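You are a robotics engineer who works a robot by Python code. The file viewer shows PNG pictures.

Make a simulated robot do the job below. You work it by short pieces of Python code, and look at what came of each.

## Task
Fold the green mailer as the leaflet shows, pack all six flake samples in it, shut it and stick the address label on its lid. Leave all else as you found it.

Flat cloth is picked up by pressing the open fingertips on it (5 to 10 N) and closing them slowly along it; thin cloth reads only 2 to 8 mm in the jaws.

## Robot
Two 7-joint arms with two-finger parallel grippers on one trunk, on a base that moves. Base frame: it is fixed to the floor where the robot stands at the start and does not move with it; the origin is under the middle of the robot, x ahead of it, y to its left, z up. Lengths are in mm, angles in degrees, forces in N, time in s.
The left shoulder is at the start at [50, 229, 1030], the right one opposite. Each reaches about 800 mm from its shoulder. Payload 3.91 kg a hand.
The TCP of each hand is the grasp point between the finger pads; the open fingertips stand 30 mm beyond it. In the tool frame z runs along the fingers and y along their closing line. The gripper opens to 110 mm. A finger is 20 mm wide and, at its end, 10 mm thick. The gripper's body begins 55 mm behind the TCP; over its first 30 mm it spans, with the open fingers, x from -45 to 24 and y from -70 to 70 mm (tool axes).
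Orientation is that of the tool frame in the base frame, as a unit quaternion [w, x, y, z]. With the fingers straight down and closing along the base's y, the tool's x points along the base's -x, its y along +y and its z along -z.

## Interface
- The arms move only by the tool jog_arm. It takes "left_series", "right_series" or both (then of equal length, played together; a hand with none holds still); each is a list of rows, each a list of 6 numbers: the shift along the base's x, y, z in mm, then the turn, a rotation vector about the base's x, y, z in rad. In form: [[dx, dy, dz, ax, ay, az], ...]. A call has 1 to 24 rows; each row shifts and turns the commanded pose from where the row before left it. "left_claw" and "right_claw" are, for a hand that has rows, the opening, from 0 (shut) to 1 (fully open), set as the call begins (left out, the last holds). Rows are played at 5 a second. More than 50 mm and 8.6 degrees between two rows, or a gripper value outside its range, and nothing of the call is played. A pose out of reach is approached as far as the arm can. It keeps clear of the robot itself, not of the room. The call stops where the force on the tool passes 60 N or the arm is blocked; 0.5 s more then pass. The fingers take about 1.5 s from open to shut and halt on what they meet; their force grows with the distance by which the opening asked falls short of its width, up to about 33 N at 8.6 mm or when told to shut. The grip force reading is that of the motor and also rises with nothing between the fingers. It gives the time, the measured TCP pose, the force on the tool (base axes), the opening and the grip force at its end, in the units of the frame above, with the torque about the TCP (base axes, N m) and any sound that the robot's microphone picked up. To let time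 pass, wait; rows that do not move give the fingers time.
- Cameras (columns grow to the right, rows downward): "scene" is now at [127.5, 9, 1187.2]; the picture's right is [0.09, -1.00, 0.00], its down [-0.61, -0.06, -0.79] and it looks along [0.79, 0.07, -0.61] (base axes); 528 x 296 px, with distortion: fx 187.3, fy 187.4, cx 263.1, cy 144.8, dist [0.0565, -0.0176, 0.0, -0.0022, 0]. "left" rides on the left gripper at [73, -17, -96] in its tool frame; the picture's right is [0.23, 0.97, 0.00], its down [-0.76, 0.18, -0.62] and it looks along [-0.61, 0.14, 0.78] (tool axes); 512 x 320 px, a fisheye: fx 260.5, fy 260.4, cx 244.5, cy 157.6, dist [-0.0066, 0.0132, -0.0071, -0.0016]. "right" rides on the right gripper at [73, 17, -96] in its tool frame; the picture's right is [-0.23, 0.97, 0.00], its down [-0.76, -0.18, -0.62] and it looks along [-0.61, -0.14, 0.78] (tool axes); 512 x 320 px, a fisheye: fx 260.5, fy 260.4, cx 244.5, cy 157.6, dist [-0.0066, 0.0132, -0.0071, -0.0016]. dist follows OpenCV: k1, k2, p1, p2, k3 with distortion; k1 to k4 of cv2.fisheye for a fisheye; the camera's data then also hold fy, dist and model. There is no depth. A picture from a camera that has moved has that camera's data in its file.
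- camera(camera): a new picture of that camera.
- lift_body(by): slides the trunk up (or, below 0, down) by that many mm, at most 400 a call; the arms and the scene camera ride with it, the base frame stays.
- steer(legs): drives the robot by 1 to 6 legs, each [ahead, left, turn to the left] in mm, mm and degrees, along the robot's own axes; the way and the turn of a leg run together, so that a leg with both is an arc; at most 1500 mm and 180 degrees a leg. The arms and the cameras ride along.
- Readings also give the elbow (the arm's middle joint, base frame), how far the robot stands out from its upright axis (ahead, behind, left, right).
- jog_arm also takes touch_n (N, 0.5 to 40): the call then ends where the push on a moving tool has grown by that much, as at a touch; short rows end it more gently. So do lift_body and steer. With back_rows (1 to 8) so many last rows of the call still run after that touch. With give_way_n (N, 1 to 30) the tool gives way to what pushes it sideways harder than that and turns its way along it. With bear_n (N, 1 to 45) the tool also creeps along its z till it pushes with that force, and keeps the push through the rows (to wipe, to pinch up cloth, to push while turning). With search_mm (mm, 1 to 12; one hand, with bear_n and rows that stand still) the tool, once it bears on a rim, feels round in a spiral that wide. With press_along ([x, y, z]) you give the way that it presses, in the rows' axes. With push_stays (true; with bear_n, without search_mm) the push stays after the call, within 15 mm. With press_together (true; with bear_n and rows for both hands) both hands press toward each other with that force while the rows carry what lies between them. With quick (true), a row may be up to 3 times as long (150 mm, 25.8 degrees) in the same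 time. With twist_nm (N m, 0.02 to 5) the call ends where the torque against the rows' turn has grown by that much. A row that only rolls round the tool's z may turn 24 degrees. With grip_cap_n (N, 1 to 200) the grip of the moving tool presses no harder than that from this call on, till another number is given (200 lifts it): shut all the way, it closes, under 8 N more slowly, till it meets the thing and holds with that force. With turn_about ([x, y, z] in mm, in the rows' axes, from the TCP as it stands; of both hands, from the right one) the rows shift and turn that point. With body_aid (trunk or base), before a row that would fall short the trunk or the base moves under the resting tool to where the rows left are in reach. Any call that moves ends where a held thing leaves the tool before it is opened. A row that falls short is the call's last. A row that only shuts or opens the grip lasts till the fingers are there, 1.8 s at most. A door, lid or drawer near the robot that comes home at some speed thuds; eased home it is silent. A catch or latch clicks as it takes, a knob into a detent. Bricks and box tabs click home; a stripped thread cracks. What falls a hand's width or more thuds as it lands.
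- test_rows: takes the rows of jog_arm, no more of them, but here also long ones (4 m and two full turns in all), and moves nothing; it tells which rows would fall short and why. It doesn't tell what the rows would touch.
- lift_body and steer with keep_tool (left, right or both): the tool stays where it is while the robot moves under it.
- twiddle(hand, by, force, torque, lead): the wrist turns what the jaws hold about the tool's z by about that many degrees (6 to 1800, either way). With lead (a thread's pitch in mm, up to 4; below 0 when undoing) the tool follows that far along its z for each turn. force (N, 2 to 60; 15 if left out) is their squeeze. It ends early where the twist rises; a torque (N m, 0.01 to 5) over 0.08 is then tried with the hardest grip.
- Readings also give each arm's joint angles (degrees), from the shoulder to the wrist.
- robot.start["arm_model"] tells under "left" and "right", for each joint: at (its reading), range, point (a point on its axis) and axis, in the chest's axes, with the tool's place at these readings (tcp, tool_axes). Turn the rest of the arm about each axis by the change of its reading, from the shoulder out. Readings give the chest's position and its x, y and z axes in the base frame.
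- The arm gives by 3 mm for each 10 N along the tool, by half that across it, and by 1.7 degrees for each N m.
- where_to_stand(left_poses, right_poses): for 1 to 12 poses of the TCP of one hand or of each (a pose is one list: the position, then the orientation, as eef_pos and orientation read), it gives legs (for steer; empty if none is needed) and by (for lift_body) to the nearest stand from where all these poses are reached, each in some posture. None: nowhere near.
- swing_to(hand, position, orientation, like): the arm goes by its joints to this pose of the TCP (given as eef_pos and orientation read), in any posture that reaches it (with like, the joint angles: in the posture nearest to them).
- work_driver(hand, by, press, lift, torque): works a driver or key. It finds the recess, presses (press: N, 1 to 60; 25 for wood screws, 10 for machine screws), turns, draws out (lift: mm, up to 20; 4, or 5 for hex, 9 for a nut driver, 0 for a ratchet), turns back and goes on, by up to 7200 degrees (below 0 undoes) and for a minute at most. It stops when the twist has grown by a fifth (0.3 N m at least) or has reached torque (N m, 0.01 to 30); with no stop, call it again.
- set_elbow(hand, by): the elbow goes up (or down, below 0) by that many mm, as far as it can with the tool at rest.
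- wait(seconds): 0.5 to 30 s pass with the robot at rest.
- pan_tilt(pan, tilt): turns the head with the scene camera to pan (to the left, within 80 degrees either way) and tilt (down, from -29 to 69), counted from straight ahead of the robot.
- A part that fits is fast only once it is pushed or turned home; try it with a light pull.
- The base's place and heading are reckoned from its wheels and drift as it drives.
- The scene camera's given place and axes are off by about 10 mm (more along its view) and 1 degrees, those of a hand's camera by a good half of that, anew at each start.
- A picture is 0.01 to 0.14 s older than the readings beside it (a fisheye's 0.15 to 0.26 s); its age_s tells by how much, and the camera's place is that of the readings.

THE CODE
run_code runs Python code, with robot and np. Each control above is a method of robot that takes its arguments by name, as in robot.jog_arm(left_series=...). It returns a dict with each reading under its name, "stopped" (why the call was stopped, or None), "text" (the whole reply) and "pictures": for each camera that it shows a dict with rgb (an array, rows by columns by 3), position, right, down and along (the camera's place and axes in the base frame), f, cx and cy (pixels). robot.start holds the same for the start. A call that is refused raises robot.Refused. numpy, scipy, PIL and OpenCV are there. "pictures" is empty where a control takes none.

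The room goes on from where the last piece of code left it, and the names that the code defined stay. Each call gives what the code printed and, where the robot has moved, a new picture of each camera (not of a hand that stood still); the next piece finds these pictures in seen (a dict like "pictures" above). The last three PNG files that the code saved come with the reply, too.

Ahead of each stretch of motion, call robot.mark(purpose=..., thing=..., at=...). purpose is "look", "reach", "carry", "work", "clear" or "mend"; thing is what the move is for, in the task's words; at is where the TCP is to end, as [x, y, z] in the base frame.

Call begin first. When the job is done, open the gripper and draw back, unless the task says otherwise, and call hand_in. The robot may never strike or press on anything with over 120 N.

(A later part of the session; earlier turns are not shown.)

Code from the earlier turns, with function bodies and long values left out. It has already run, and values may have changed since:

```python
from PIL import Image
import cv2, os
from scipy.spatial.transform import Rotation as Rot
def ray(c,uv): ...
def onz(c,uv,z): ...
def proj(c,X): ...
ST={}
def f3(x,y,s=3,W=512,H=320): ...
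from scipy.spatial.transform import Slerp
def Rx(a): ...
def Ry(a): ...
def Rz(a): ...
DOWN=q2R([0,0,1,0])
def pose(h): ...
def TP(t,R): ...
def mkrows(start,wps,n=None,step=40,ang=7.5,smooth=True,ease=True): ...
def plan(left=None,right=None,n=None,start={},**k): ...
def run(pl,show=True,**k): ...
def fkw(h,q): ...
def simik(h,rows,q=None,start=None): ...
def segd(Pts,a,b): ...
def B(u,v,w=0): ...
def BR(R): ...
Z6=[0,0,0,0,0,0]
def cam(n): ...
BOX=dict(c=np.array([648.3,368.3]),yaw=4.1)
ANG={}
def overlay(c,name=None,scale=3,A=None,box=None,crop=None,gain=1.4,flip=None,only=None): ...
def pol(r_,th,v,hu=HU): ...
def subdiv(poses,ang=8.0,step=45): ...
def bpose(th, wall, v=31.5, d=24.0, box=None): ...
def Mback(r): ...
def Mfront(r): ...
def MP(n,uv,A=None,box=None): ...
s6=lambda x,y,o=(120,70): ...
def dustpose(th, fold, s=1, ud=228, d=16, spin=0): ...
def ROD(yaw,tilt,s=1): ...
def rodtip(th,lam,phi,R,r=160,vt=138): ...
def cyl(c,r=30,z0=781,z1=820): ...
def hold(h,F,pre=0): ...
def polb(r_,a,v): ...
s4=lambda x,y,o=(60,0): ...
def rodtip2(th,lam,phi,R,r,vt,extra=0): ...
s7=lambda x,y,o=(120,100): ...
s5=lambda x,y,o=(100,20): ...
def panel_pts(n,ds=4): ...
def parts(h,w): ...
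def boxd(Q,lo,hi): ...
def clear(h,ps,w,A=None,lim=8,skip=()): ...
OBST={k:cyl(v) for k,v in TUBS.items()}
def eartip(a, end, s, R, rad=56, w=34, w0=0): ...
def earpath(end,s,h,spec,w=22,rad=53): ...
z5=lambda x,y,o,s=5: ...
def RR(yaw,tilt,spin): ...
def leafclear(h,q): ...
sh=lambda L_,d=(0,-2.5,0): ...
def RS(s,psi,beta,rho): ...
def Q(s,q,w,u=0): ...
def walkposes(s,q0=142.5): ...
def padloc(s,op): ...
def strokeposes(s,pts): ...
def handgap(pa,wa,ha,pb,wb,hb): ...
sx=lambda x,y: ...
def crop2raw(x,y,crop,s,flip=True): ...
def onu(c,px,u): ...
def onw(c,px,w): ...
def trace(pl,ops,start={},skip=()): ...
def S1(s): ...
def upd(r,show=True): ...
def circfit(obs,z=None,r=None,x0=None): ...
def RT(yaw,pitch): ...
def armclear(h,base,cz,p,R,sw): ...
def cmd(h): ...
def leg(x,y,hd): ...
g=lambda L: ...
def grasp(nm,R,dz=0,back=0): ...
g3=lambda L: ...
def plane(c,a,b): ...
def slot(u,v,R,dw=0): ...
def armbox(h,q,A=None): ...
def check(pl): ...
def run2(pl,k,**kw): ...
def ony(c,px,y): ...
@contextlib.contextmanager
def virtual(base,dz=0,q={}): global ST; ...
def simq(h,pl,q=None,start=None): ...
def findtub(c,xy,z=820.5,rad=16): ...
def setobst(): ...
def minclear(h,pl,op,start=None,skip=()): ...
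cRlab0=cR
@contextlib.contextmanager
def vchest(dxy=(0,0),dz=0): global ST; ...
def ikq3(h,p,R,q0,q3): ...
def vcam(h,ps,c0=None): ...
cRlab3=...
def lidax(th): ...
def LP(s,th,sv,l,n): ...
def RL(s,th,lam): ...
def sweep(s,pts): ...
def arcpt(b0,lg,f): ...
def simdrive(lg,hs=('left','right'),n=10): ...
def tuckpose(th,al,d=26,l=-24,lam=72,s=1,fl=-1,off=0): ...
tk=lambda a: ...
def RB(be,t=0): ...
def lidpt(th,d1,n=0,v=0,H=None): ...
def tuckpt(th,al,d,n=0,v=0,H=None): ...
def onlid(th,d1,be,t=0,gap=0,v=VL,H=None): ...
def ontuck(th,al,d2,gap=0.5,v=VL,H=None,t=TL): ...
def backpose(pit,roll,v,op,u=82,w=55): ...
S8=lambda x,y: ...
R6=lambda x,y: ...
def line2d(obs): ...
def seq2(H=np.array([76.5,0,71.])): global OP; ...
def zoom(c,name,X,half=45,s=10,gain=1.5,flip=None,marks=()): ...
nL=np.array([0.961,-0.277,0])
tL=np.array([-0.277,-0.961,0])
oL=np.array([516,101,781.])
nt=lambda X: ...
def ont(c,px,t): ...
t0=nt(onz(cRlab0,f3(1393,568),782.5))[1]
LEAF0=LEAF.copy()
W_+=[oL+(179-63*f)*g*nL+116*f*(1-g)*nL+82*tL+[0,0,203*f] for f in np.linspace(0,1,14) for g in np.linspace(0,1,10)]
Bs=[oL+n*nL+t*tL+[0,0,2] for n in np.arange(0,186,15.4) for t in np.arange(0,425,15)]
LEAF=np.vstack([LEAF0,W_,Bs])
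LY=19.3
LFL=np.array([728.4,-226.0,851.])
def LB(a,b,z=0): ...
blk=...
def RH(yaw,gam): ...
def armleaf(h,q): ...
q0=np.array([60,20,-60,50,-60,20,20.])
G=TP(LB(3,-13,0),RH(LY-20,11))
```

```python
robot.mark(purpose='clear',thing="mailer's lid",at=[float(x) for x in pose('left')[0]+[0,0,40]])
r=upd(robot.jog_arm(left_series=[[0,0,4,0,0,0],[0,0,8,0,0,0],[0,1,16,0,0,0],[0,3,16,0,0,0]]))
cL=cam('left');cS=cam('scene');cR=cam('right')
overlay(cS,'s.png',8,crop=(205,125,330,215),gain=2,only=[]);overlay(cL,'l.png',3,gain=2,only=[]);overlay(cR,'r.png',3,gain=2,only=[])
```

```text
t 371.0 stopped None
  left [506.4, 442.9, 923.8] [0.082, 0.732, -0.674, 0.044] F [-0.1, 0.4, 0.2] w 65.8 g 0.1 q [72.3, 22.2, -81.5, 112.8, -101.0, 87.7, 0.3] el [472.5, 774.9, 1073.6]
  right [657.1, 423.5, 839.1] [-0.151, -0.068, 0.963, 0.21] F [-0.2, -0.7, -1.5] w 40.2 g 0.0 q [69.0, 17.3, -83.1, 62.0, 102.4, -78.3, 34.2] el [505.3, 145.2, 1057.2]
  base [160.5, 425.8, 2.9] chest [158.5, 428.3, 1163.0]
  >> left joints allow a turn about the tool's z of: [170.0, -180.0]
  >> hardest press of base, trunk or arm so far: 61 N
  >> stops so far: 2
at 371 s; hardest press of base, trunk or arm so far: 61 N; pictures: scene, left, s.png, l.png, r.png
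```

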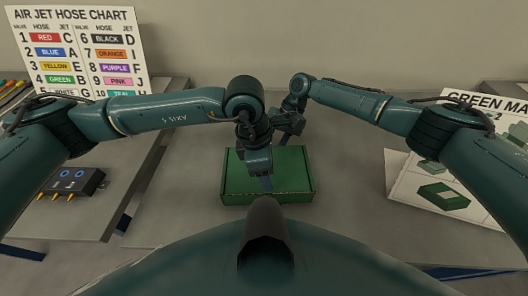

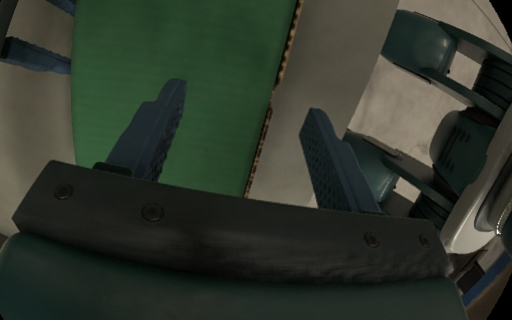

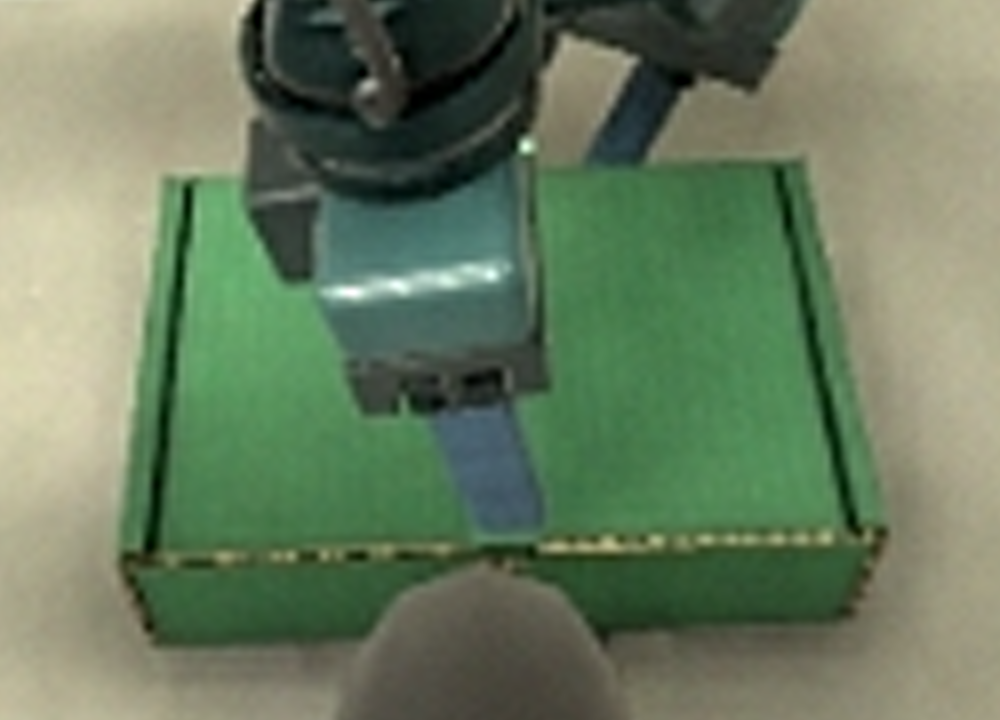

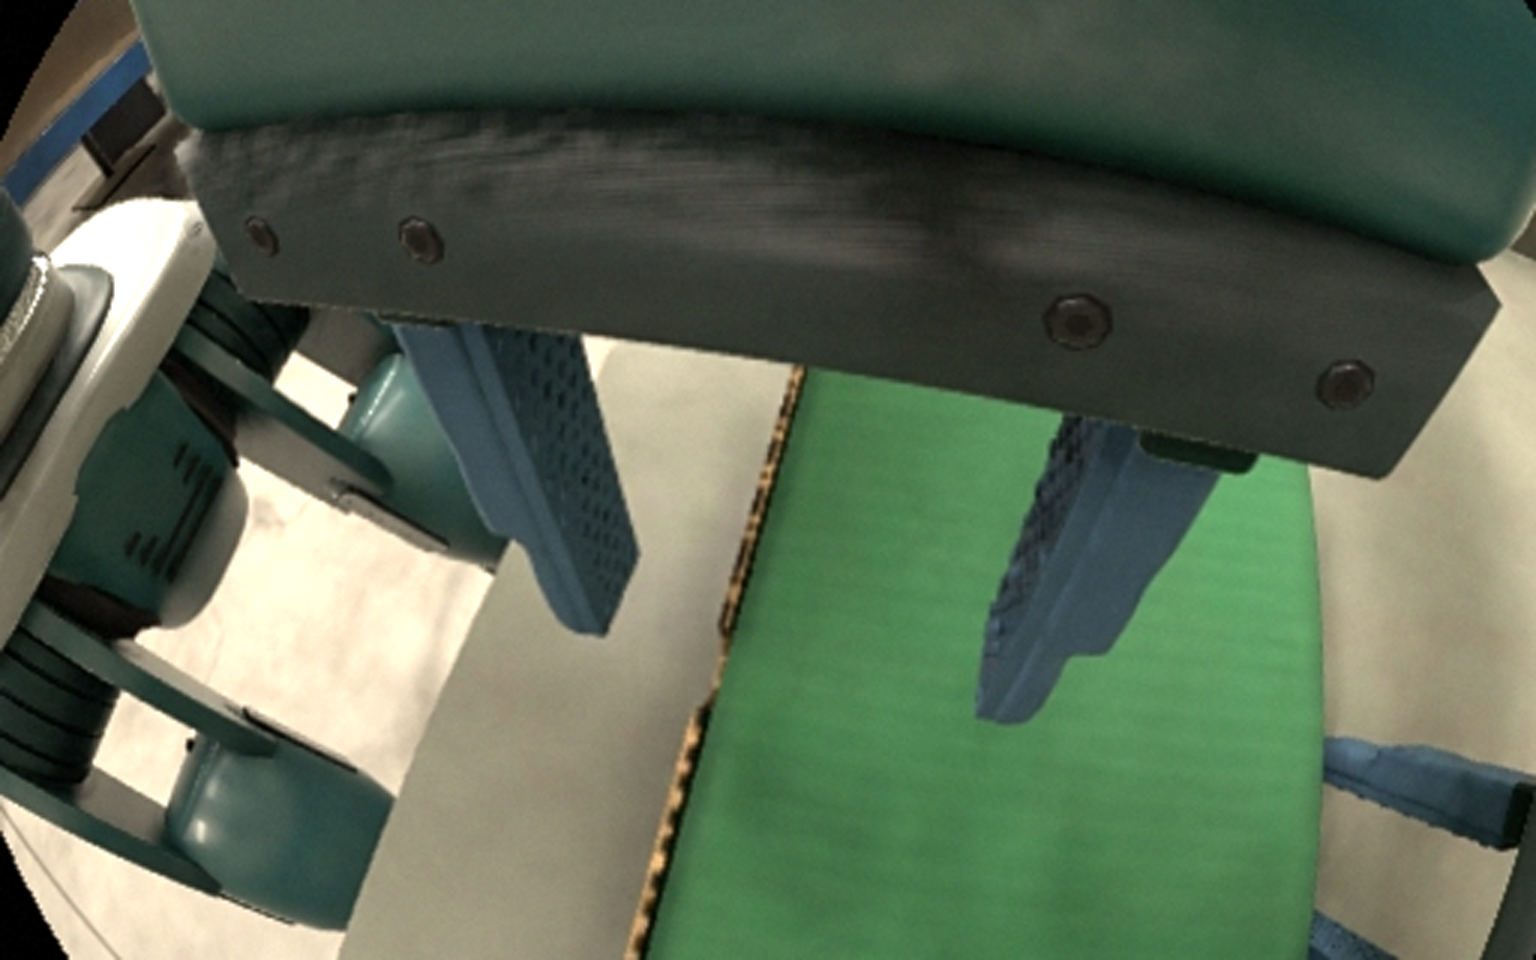

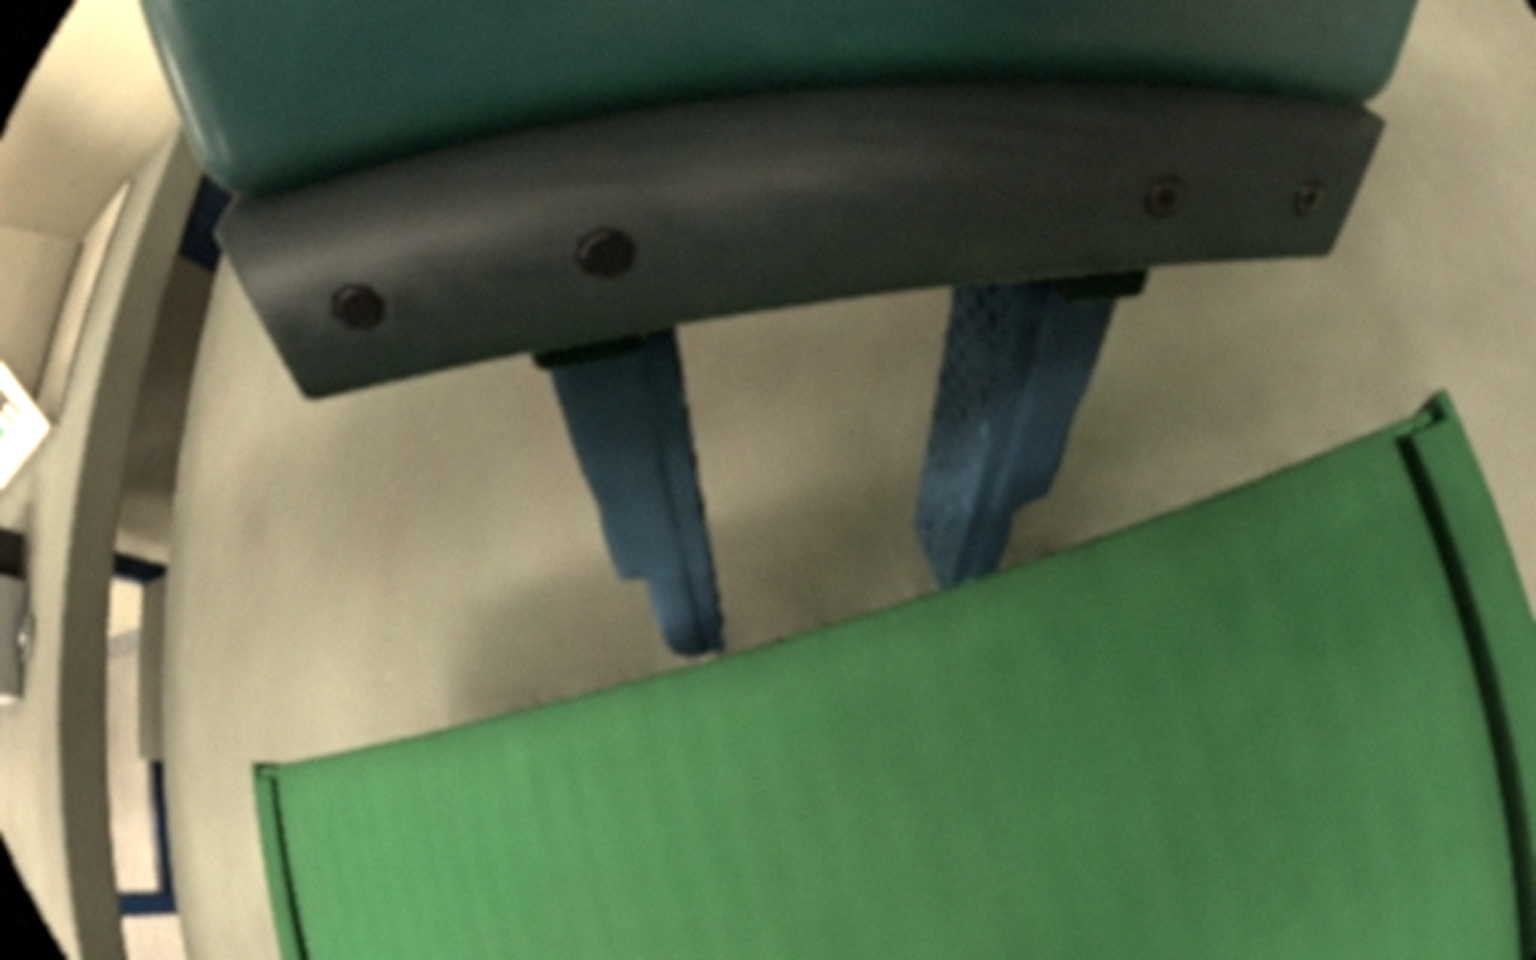

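```python
ANG.update(back=91,lid=90.5,tuck=88,dustL=103,dustR=103)
BOX['c']=B(-4,0)[:2];setobst()
DZ=-60
LH=TP([665,265,985],RH(0,24))
sl_=Slerp([0,1],Rot.concatenate([pose('left')[1],LH[1]]))
Lw=[TP([520,440,945],sl_(0.15)),TP([600,370,985],sl_(0.65)),LH]
RREST=TP([480,215,1010],RT(3,12))
Rw_=[TP(B(100,-35,75),pose('right')[1]),TP(B(85,-170,130),BR(Rx(15)*Ry(8)*DOWN)),TP([540,215,985],RT(3,5)),RREST]
pl=plan(left=Lw,step=40);n=len(pl['left_series'])
pl['right_series']=mkrows(pose('right'),Rw_,12,step=42)+[Z6]*(n-12)
trace(pl,{'left':50,'right':40});check(pl)
qL,_=simq('left',pl);qR,_=simq('right',pl)
base2=(160,185,-52);b0=ST['robot x, y, heading'];lg=leg(*base2);print(lg)
LH2=(LH[0]+[0,0,DZ],LH[1]);q=qL.copy()
for f in np.linspace(0,1,9):
    with virtual(arcpt(b0,lg,f),DZ):
        q,e=simik('left',[Z6]*2,q,LH2)[-1]
        print(np.round(arcpt(b0,lg,f)),round(e,3),q.round(),fkw('left',q)[0][3].round(),leafclear('left',q),armbox('left',q),'R',leafclear('right',qR),fkw('right',qR)[1].round())
with virtual(base2,DZ):
    PG=TP(LB(3,-13,0)+G[1].apply([0,0,-75])+[0,0,8],RH(LY-20,14))
    p2=plan(left=[TP([745,60,905],RH(0,19)),PG,G],start={'left':LH2},step=35)
    for o in simik('left',p2['left_series'],q,LH2): print(o[0].round(),round(o[1],3),fkw('left',o[0])[1].round(),fkw('left',o[0])[0][3].round(),leafclear('left',o[0]))
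```

```text
0  l [-48.  -0. 128.] [] r [ 96. -21.  50.] [] 40
1  l [-41.   1. 155.] [] r [100. -42.  81.] [] 29
2  l [-32.  -1. 168.] [] r [ 97. -77.  97.] [] 54
3  l [-23.  -7. 176.] [] r [  94. -114.  108.] [] 65
4  l [-13. -15. 184.] [] r [  89. -151.  120.] [] 88
5  l [ -2. -26. 191.] [] r [  79. -182.  139.] [] 101
6  l [  9. -39. 196.] [] r [  54. -202.  159.] [] 103
7  l [ 20. -53. 200.] [] r [  24. -215.  176.] [] 90
8  l [ 32. -67. 203.] [] r [  -9. -224.  193.] [] 87
9  l [ 43. -82. 205.] [] r [ -42. -225.  209.] [] 100
10  l [  55. -100.  206.] [] r [ -75. -223.  223.] [] 126
11  l [  66. -122.  207.] [] r [ -92. -222.  229.] [] 141
12  l [  78. -146.  207.] [] r [ -92. -222.  229.] [] 144
13  l [  90. -172.  205.] [] r [ -92. -222.  229.] [] 146
14  l [  96. -185.  204.] [] r [ -92. -222.  229.] [] 148
left arm-box 148
right arm-box 143
left q_end [ 61.   6. -61.  73. -81.  52.  41.] maxerr 0.001 elbow [ 471.  690. 1021.] leaflet clear (arm,hand) [366 184]
right q_end [ 95.  70. -78. 144.  93. -95.  75.] maxerr 0.017 elbow [ 360.  -75. 1177.] leaflet clear (arm,hand) [82 93]
15 rows: every row is in reach
[103.5090546727978, -227.85634388851093, -54.9]
[160. 426.   3.] 0.001 [ 61.   6. -61.  73. -81.  52.  41.] [471. 690. 961.] (359, 180) 90 R (197, 137) [477. 214. 980.]
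[173. 397.  -4.] 0.0 [ 57.  22. -59.  88. -83.  49.  48.] [495. 706. 950.] (359, 180) 87 R (226, 122) [462. 149. 980.]
[182. 367. -11.] 0.0 [ 51.  37. -54. 101. -82.  47.  51.] [510. 715. 950.] (359, 180) 85 R (247, 129) [439.  86. 980.]
[188. 337. -18.] 0.0 [ 43.  52. -47. 111. -78.  44.  51.] [516. 722. 964.] (359, 180) 94 R (257, 141) [410.  27. 980.]
[190. 305. -25.] 0.0 [ 29.  69. -37. 118. -67.  38.  43.] [ 514.  726. 1004.] (359, 180) 117 R (274, 155) [373. -29. 980.]
[188. 274. -31.] 0.0 [ 19.  95. -40. 123. -21.  25.   3.] [ 519.  706. 1121.] (359, 180) 125 R (297, 175) [330. -79. 980.]
[182. 243. -38.] 0.0 [ 40. 111. -71. 124.   4.  32. -24.] [ 505.  662. 1177.] (359, 180) 125 R (325, 201) [ 281. -125.  980.]
[173. 214. -45.] 0.0 [ 46. 123. -86. 122.  12.  42. -35.] [ 487.  610. 1209.] (332, 180) 125 R (359, 233) [ 227. -164.  980.]
[160. 185. -52.] 0.0 [ 48. 132. -97. 117.  15.  52. -41.] [ 474.  554. 1229.] (297, 180) 125 R (398, 271) [ 169. -196.  980.]
[ 48. 130. -96. 117.  15.  50. -40.] 0.0 [674. 278. 936.] [ 485.  553. 1223.] (297, 168)
[ 48. 125. -92. 116.  16.  46. -38.] 0.0 [690. 250. 933.] [ 506.  549. 1210.] (297, 148)
[ 48. 120. -89. 114.  17.  43. -36.] 0.0 [706. 222. 930.] [ 527.  542. 1196.] (297, 131)
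[ 48. 115. -86. 112.  17.  39. -34.] 0.0 [720. 192. 927.] [ 548.  534. 1180.] (273, 118)
[ 48. 110. -82. 111.  16.  36. -32.] 0.0 [732. 162. 924.] [ 568.  523. 1164.] (249, 111)
[ 47. 105. -79. 109.  15.  32. -30.] 0.0 [741. 130. 920.] [ 587.  510. 1147.] (223, 109)
[ 47.  99. -76. 107.  13.  28. -28.] 0.0 [745.  98. 916.] [ 603.  496. 1128.] (197, 95)
[ 47.  94. -74. 106.  10.  24. -25.] 0.0 [745.  65. 912.] [ 617.  480. 1110.] (170, 79)
[ 47.  89. -72. 105.   6.  20. -21.] 0.0 [744.  33. 908.] [ 630.  462. 1090.] (145, 73)
[ 48.  83. -72. 103.   1.  17. -17.] 0.0 [742.  -0. 903.] [ 641.  442. 1070.] (121, 68)
[ 51.  77. -73. 100.  -4.  15. -13.] 0.0 [741. -33. 899.] [ 651.  418. 1054.] (102, 59)
[ 54.  72. -75.  96.  -7.  13. -10.] 0.0 [739. -65. 894.] [ 659.  391. 1039.] (88, 57)
[ 56.  66. -76.  92.  -8.  12. -10.] 0.0 [738. -97. 888.] [ 664.  363. 1027.] (78, 51)
[ 57.  60. -77.  87.  -9.  11. -10.] 0.0 [ 737. -130.  882.] [ 667.  333. 1014.] (71, 51)
[ 57.  54. -75.  81.  -9.  12. -11.] 0.0 [ 736. -161.  873.] [664. 303. 999.] (65, 45)
[ 56.  47. -73.  74.  -9.  13. -13.] 0.0 [ 736. -192.  862.] [658. 272. 982.] (58, 43)
[ 56.  43. -72.  69.  -9.  14. -15.] 0.0 [ 736. -208.  857.] [652. 255. 974.] (52, 42)
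at 371 s; hardest press of base, trunk or arm so far: 61 N; pictures: scene
```

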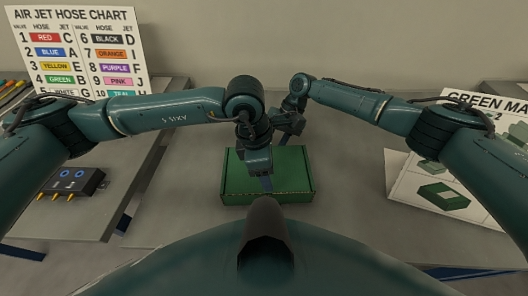

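```python
LH=TP([705,470,975],RH(15,22))
sl_=Slerp([0,1],Rot.concatenate([pose('left')[1],LH[1]]))
Lw=[TP([515,455,935],sl_(0.15)),TP([600,470,970],sl_(0.65)),LH]
RREST=TP([492,315,975],RT(3,10))
Rw_=[TP(B(105,-40,72),pose('right')[1]),TP(B(85,-150,125),BR(Rx(15)*Ry(8)*DOWN)),TP([545,285,960],RT(3,3)),RREST]
pl=plan(left=Lw,step=40);n=len(pl['left_series'])
pl['right_series']=mkrows(pose('right'),Rw_,12,step=42)+[Z6]*(n-12)
trace(pl,{'left':50,'right':40});check(pl)
qL,_=simq('left',pl);qR,_=simq('right',pl)
base1b=(172,215,-12);base2=(160,185,-52);b0=ST['robot x, y, heading'];lg1=leg(*base1b);print(lg1)
for f in np.linspace(0,1,6):
    with virtual(arcpt(b0,lg1,f),DZ):
        L=fkw('left',qL);Rr=fkw('right',qR)
        print(np.round(arcpt(b0,lg1,f)),L[1].round(),leafclear('left',qL),armbox('left',qL),clear('left',(L[1],Rot.from_matrix(L[2])),50,lim=50),'R',leafclear('right',qR),Rr[1].round(),clear('right',(Rr[1],Rot.from_matrix(Rr[2])),40,lim=50))
        LH2=(L[1],Rot.from_matrix(L[2]));lg2=leg(*base2)
q=qL.copy()
for f in np.linspace(0,1,6):
    with virtual(arcpt(base1b,lg2,f),DZ):
        q,e=simik('left',[Z6]*2,q,LH2)[-1]
        print(np.round(arcpt(base1b,lg2,f)),round(e,3),q.round(),fkw('left',q)[0][3].round(),leafclear('left',q),armbox('left',q),'R',leafclear('right',qR),fkw('right',qR)[1].round())
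with virtual(base2,DZ):
    p2=plan(left=[TP([742,20,900],RH(0,18)),PG,G],start={'left':LH2},step=35)
    for o in simik('left',p2['left_series'],q,LH2): print(o[0].round(),round(o[1],3),fkw('left',o[0])[1].round(),fkw('left',o[0])[0][3].round(),leafclear('left',o[0]))
```

```text
0  l [-49.   3. 125.] [] r [ 98. -21.  46.] [] 43
1  l [-44.  11. 145.] [] r [105. -41.  73.] [] 45
2  l [-38.  16. 156.] [] r [103. -71.  89.] [] 70
3  l [-30.  19. 163.] [] r [  98. -103.  101.] [] 90
4  l [-21.  22. 169.] [] r [  92. -134.  113.] [] 118
5  l [-11.  23. 175.] [] r [  80. -152.  131.] [] 129
6  l [  1.  25. 180.] [] r [  54. -155.  148.] [] 122
7  l [ 14.  25. 184.] [] r [  24. -156.  162.] [] 107
8  l [ 28.  25. 187.] [] r [  -6. -156.  174.] [] 104
9  l [ 42.  24. 189.] [] r [ -36. -152.  184.] [] 112
10  l [ 58.  23. 190.] [] r [ -61. -134.  192.] [] 126
11  l [ 76.  22. 192.] [] r [ -73. -123.  194.] [] 145
12  l [ 96.  20. 193.] [] r [ -73. -123.  194.] [] 163
13  l [117.  19. 194.] [] r [ -73. -123.  194.] [] 180
14  l [139.  17. 194.] [] r [ -73. -123.  194.] [] 193
15  l [151.  16. 194.] [] r [ -73. -123.  194.] [] 199
left arm-box 130
right arm-box 140
left q_end [ 54.  35. -54.  88. -71.  48.  37.] maxerr 0.001 elbow [ 406.  835. 1016.] leaflet clear (arm,hand) [414 312]
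right q_end [ 92.  44. -85. 137.  85. -94.  93.] maxerr 0.001 elbow [ 467.   13. 1171.] leaflet clear (arm,hand) [ 81 132]
16 rows: every row is in reach
[28.265900693237384, -209.814099380562, -14.9]
[160. 426.   3.] [698. 497. 926.] (555, 388) 70 ['body/back:40', 'body/lid:41', 'body/ebL:43', 'body/outL:39', 'body/strL:41', 'body/inL:41', 'body/dustL:41'] R (127, 202) [487. 315. 945.] []
[167. 384.  -0.] [707. 427. 926.] (490, 323) 70 ['body/back:47', 'body/lid:47'] R (126, 150) [487. 256. 945.] []
[172. 342.  -3.] [713. 357. 926.] (424, 258) 86 [] R (128, 107) [485. 198. 945.] []
[174. 300.  -6.] [716. 287. 926.] (358, 194) 76 [] R (132, 89) [479. 139. 945.] []
[174. 257.  -9.] [714. 216. 926.] (292, 133) 64 [] R (139, 84) [470.  81. 945.] []
[172. 215. -12.] [710. 146. 926.] (225, 85) 49 [] R (148, 81) [459.  24. 945.] []
[172. 215. -12.] 0.0 [ 54.  35. -54.  88. -71.  48.  37.] [515. 548. 956.] (225, 85) 49 R (148, 81) [459.  24. 945.]
[171. 208. -20.] 0.0 [ 47.  48. -49.  97. -69.  45.  39.] [529. 560. 964.] (225, 85) 57 R (199, 96) [429. -21. 945.]
[170. 202. -28.] 0.0 [ 37.  62. -42. 104. -64.  39.  37.] [540. 570. 986.] (225, 85) 80 R (227, 111) [393. -61. 945.]
[167. 196. -36.] 0.0 [ 19.  78. -31. 110. -47.  31.  25.] [ 552.  575. 1037.] (225, 85) 117 R (251, 133) [352. -95. 945.]
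[164. 190. -44.] 0.0 [ 16. 101. -45. 114.  10.  25. -24.] [ 574.  544. 1149.] (225, 85) 120 R (281, 161) [ 306. -124.  945.]
[160. 185. -52.] 0.0 [ 31. 112. -70. 117.  30.  32. -43.] [ 575.  507. 1193.] (225, 85) 120 R (315, 193) [ 257. -146.  945.]
[ 30. 109. -67. 115.  29.  30. -42.] 0.0 [717. 131. 923.] [ 585.  502. 1181.] (214, 87)
[ 28. 103. -61. 111.  25.  27. -38.] 0.0 [730. 101. 918.] [ 603.  491. 1155.] (192, 86)
[ 25.  96. -55. 108.  19.  24. -32.] 0.0 [740.  69. 913.] [ 618.  479. 1125.] (171, 77)
[ 24.  89. -49. 105.   7.  20. -22.] 0.001 [742.  37. 907.] [ 628.  465. 1091.] (147, 72)
[ 29.  82. -50. 103.  -8.  17.  -9.] 0.0 [741.   3. 903.] [ 636.  448. 1059.] (123, 69)
[ 36.  76. -55. 100. -19.  16.   0.] 0.0 [740. -30. 898.] [ 644.  424. 1037.] (103, 59)
[ 43.  71. -60.  97. -25.  14.   5.] 0.0 [739. -63. 893.] [ 652.  397. 1022.] (88, 57)
[ 47.  65. -64.  92. -28.  13.   8.] 0.0 [738. -96. 888.] [ 658.  368. 1009.] (79, 51)
[ 50.  59. -66.  87. -30.  12.   8.] 0.0 [ 737. -128.  882.] [660. 338. 997.] (72, 51)
[ 51.  53. -66.  81. -31.  13.   7.] 0.0 [ 736. -161.  873.] [657. 307. 981.] (66, 45)
[ 50.  45. -63.  74. -31.  15.   3.] 0.0 [ 736. -192.  863.] [649. 274. 963.] (59, 43)
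[ 50.  42. -62.  69. -31.  16.   1.] 0.0 [ 736. -208.  857.] [643. 257. 955.] (52, 42)
at 371 s; hardest press of base, trunk or arm so far: 61 N; pictures: scene
```

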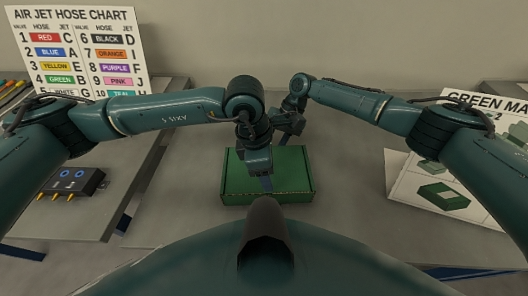

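```python
robot.mark(purpose='reach',thing='address label',at=[float(x) for x in G[0]])
r=run(pl,left_claw=0.36)
cSbox=cam('scene');cRbox=cam('right')
overlay(cSbox,'s.png',8,crop=(205,125,330,215),gain=2);overlay(cRbox,'r.png',3,gain=2)
```

```text
t 374.7 stopped None
  left [699.1, 498.8, 986.6] [0.557, 0.82, 0.107, 0.072] F [-0.9, -0.1, 0.0] w 40.2 g 0.0 q [53.7, 35.0, -54.0, 87.4, -70.9, 49.0, 36.8] el [406.8, 835.3, 1013.8]
  right [486.5, 316.8, 1003.3] [0.087, -0.025, 0.996, 0.002] F [0.1, -0.4, 1.0] w 40.2 g 0.1 q [92.7, 43.8, -85.1, 137.1, 86.2, -93.8, 93.1] el [465.4, 16.3, 1174.6]
  base [160.5, 425.8, 2.9] chest [158.9, 428.6, 1160.3]
  >> left joints allow a turn about the tool's z of: [210.0, -210.0]
  >> right joints allow a turn about the tool's z of: [80.0, -260.0]
  >> hardest press of base, trunk or arm so far: 61 N
  >> stops so far: 2
at 375 s; hardest press of base, trunk or arm so far: 61 N; pictures: scene, right, left, s.png, r.png
```

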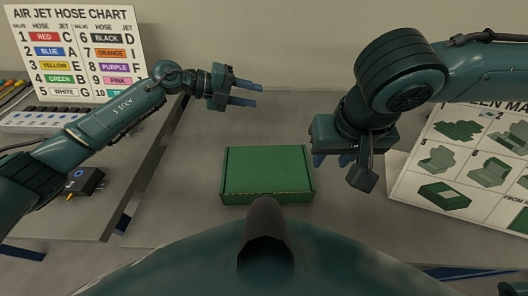

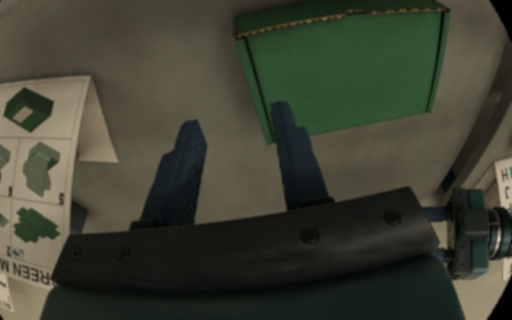

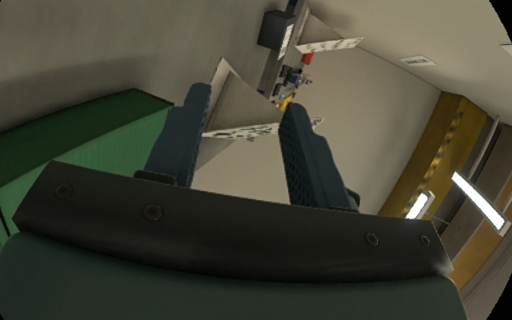

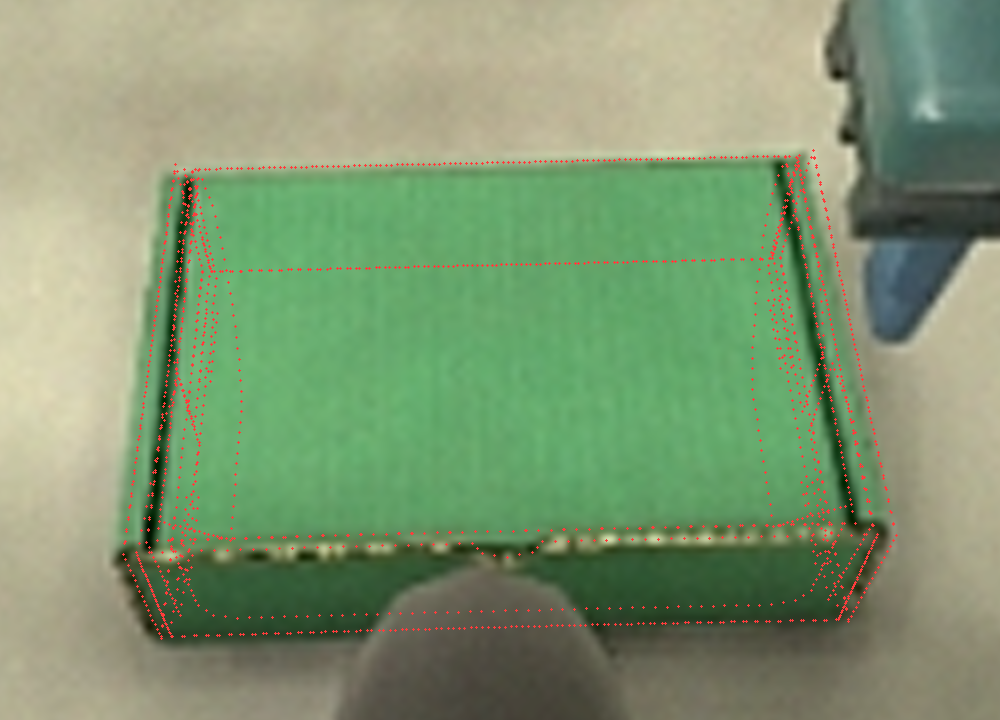

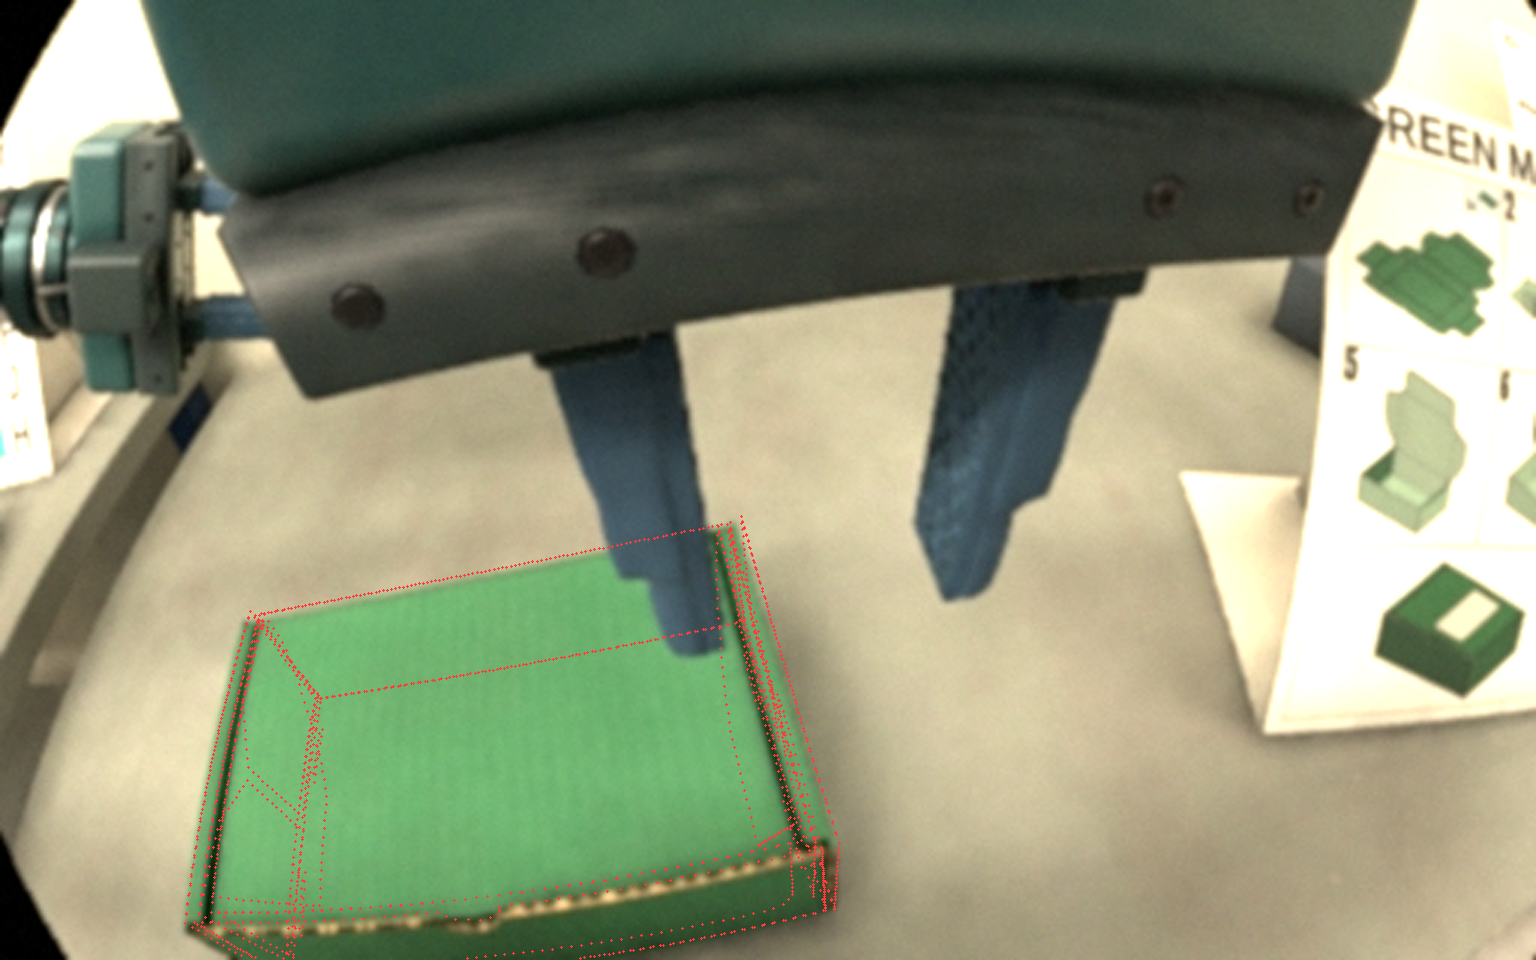

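```python
BOX['c']=B(-2,1.5)[:2]
r=upd(robot.lift_body(by=DZ),False);print(ST['chest position'],ST['hardest press of base, trunk or arm so far'])
r=upd(robot.steer(legs=[leg(*base1b)]))
cL5=cam('left');cS5=cam('scene');cR5=cam('right')
def labout(n=12):
    c=[LB(0,0),LB(114,0),LB(114,-82),LB(0,-82)];return np.vstack([np.linspace(c[i],c[(i+1)%4],n) for i in range(4)])
def ov2(c,name,scale,marks,rot=0,gain=1.4,crop=None):
    im=cv2.resize(np.clip(c['rgb']*float(gain),0,255).astype('uint8'),None,fx=scale,fy=scale,interpolation=cv2.INTER_CUBIC)
    for M in marks:
        for p in proj(c,M):
            if 0<=p[0]<c['rgb'].shape[1] and 0<=p[1]<c['rgb'].shape[0]: cv2.circle(im,(int((p[0]+.5)*scale),int((p[1]+.5)*scale)),1,(255,40,40),-1)
    if crop: im=im[int(crop[1]*scale):int(crop[3]*scale),int(crop[0]*scale):int(crop[2]*scale)]
    Image.fromarray(np.ascontiguousarray(np.rot90(im,rot))).save(name)
LE=np.vstack([np.linspace(oL,oL+151*nL+[0,0,261],30),np.linspace(oL,oL+185*nL,20),np.linspace(oL+179*nL+82*tL,oL+116*nL+82*tL+[0,0,203],20),np.linspace(oL+151*nL+[0,0,261],oL+151*nL+425*tL+[0,0,261],40)])
ov2(cL5,'l.png',3,[labout(),LE],rot=1);ov2(cS5,'s.png',3,[labout(),LE])
```

```text
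[159.0, 429.6, 1103.3] 61 N
t 378.6 stopped None
  left [706.9, 141.5, 925.8] [0.56, 0.828, -0.005, -0.002] F [-0.7, -1.0, 0.6] w 40.2 g 0.0 q [54.0, 35.3, -55.0, 87.2, -70.1, 48.3, 36.0] el [516.8, 545.7, 957.7]
  right [452.8, 20.7, 944.1] [0.087, 0.11, 0.99, -0.01] F [-0.4, -0.5, -0.1] w 40.2 g 0.1 q [93.1, 43.9, -86.2, 137.2, 85.8, -93.0, 93.2] el [357.3, -265.4, 1118.3]
  base [163.5, 216.7, -12.7] chest [168.4, 217.8, 1102.4]
  >> hardest press of base, trunk or arm so far: 61 N
  >> stops so far: 2
at 379 s; hardest press of base, trunk or arm so far: 61 N; pictures: scene, right, left, l.png, s.png
```

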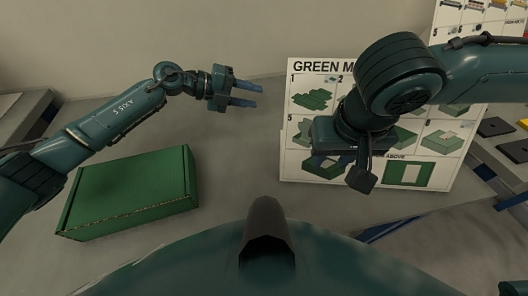

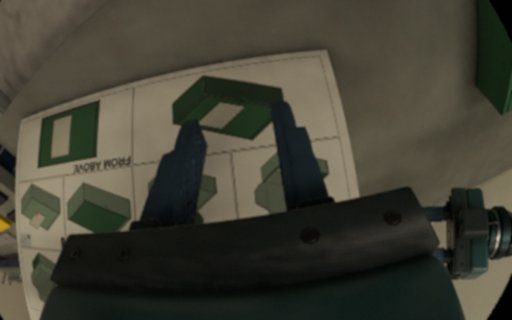

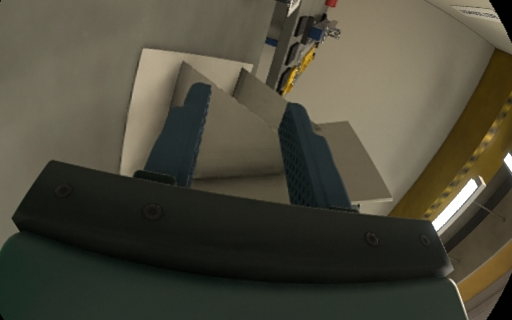

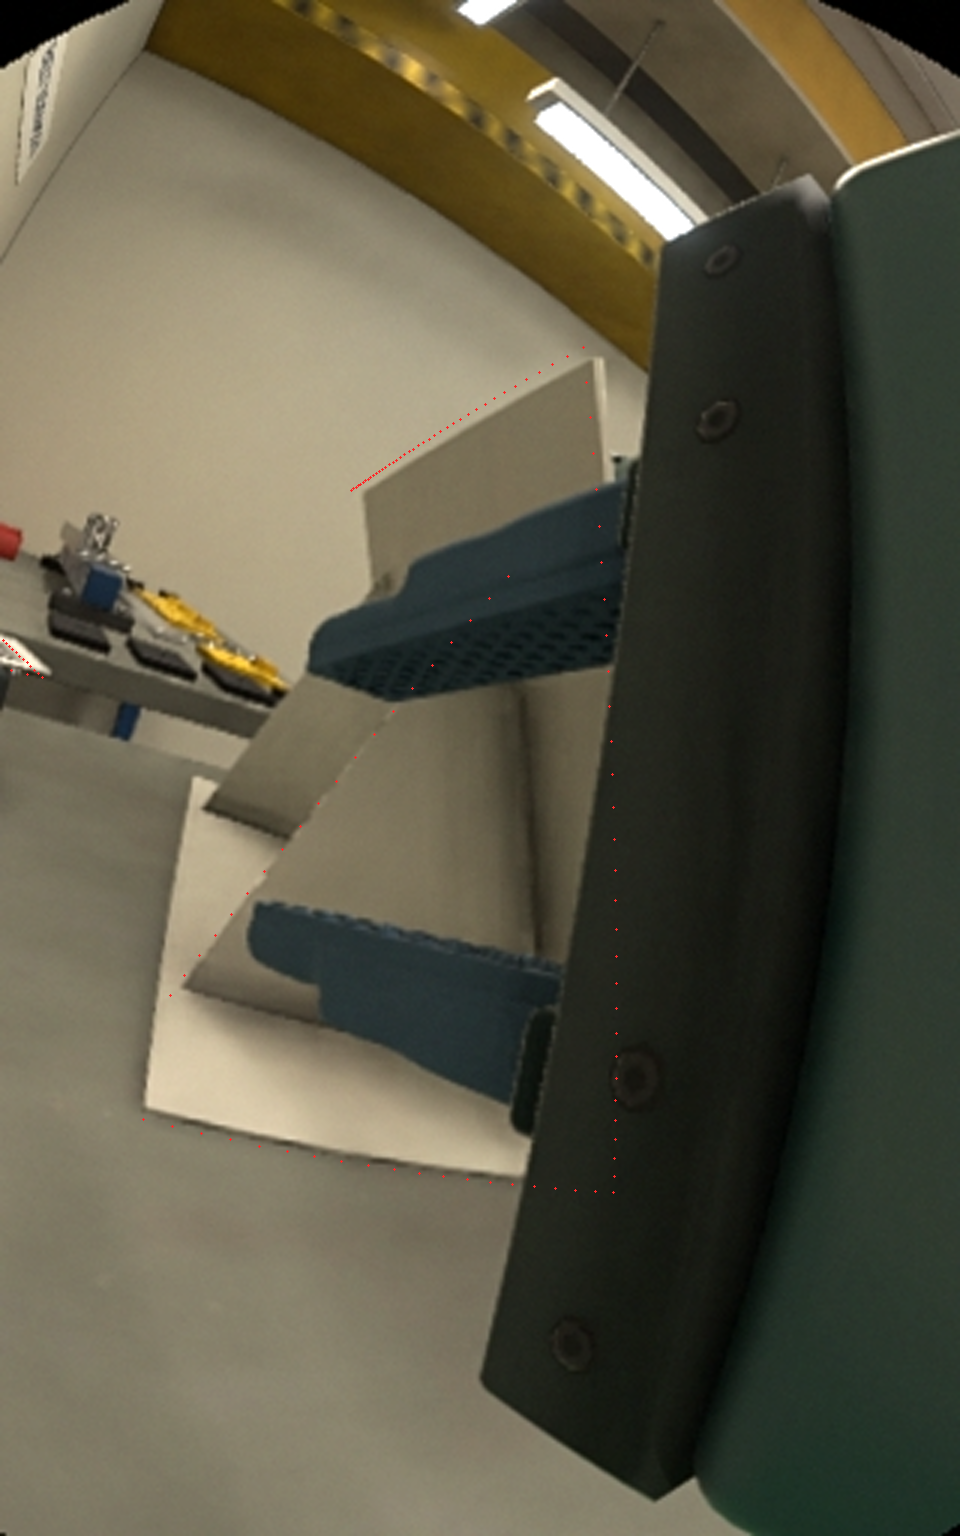

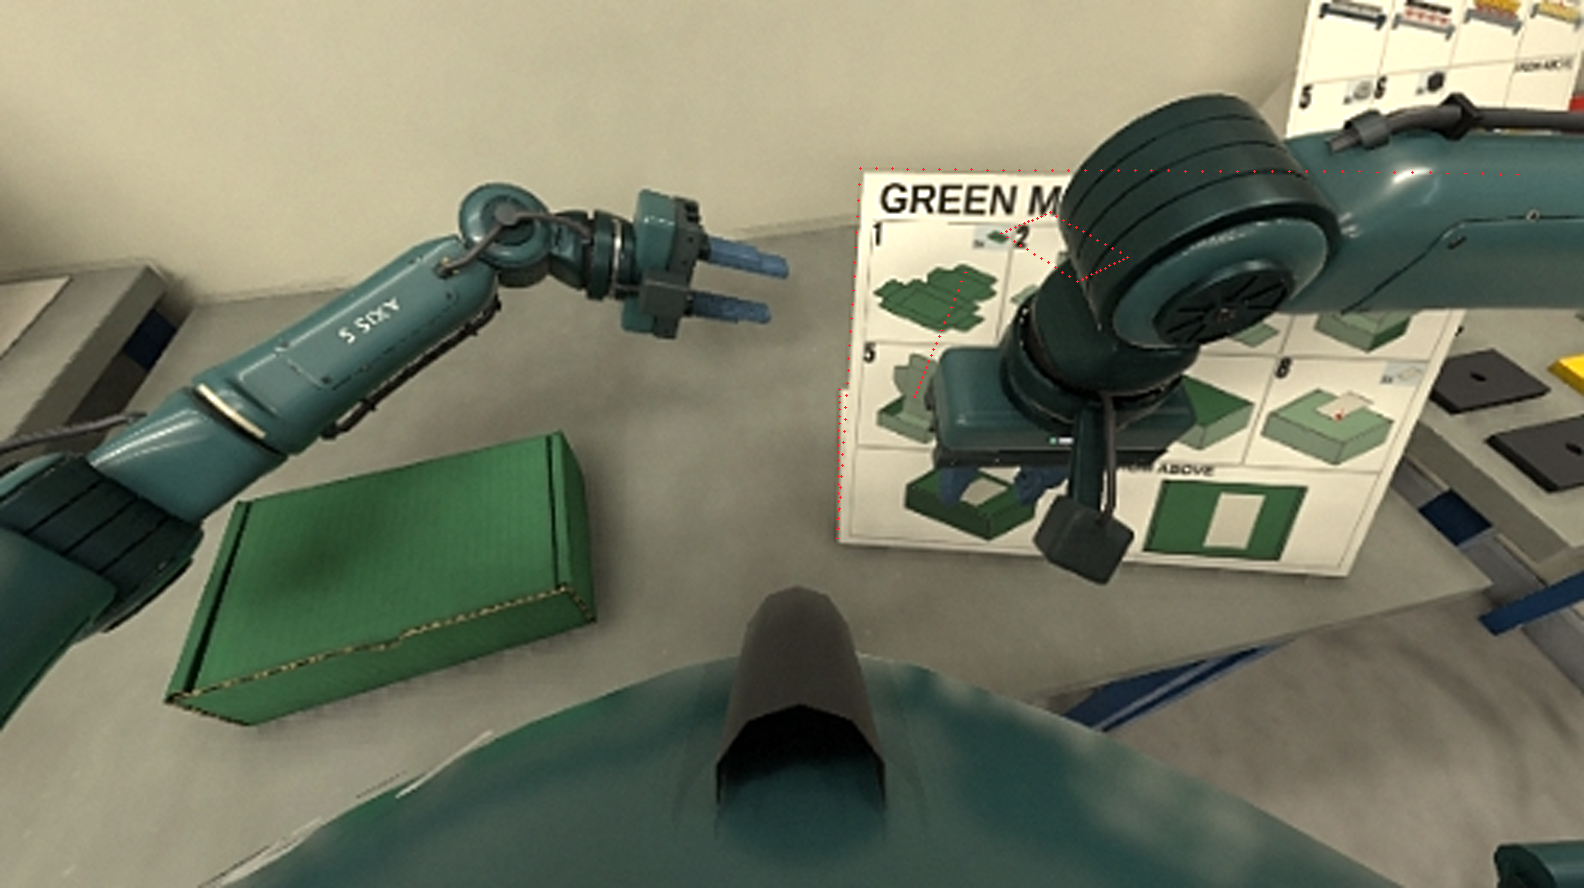

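```python
up_=(151*nL+[0,0,261]);up_/=np.linalg.norm(up_)
def rect(c,t0,t1,s0,s1,res=0.25,gain=1.3,off=0):
    T,S=np.meshgrid(np.arange(t0,t1,res),np.arange(s1,s0,-res));X=oL+T[...,None]*tL+S[...,None]*up_+off*nL
    uv=proj(c,X.reshape(-1,3)).reshape(T.shape+(2,)).astype('float32')
    return np.clip(cv2.remap(np.asarray(c['rgb']),uv[...,0],uv[...,1],cv2.INTER_CUBIC)*float(gain),0,255).astype('uint8')
Image.fromarray(rect(cS5,215,425,-5,100,0.16)).save('a.png');Image.fromarray(rect(cR5,215,425,-5,100,0.16,2)).save('b.png');Image.fromarray(rect(cS5,-5,430,-5,305,0.3)).save('c.png')
```

```text
at 379 s; hardest press of base, trunk or arm so far: 61 N; pictures: a.png, b.png, c.png
```

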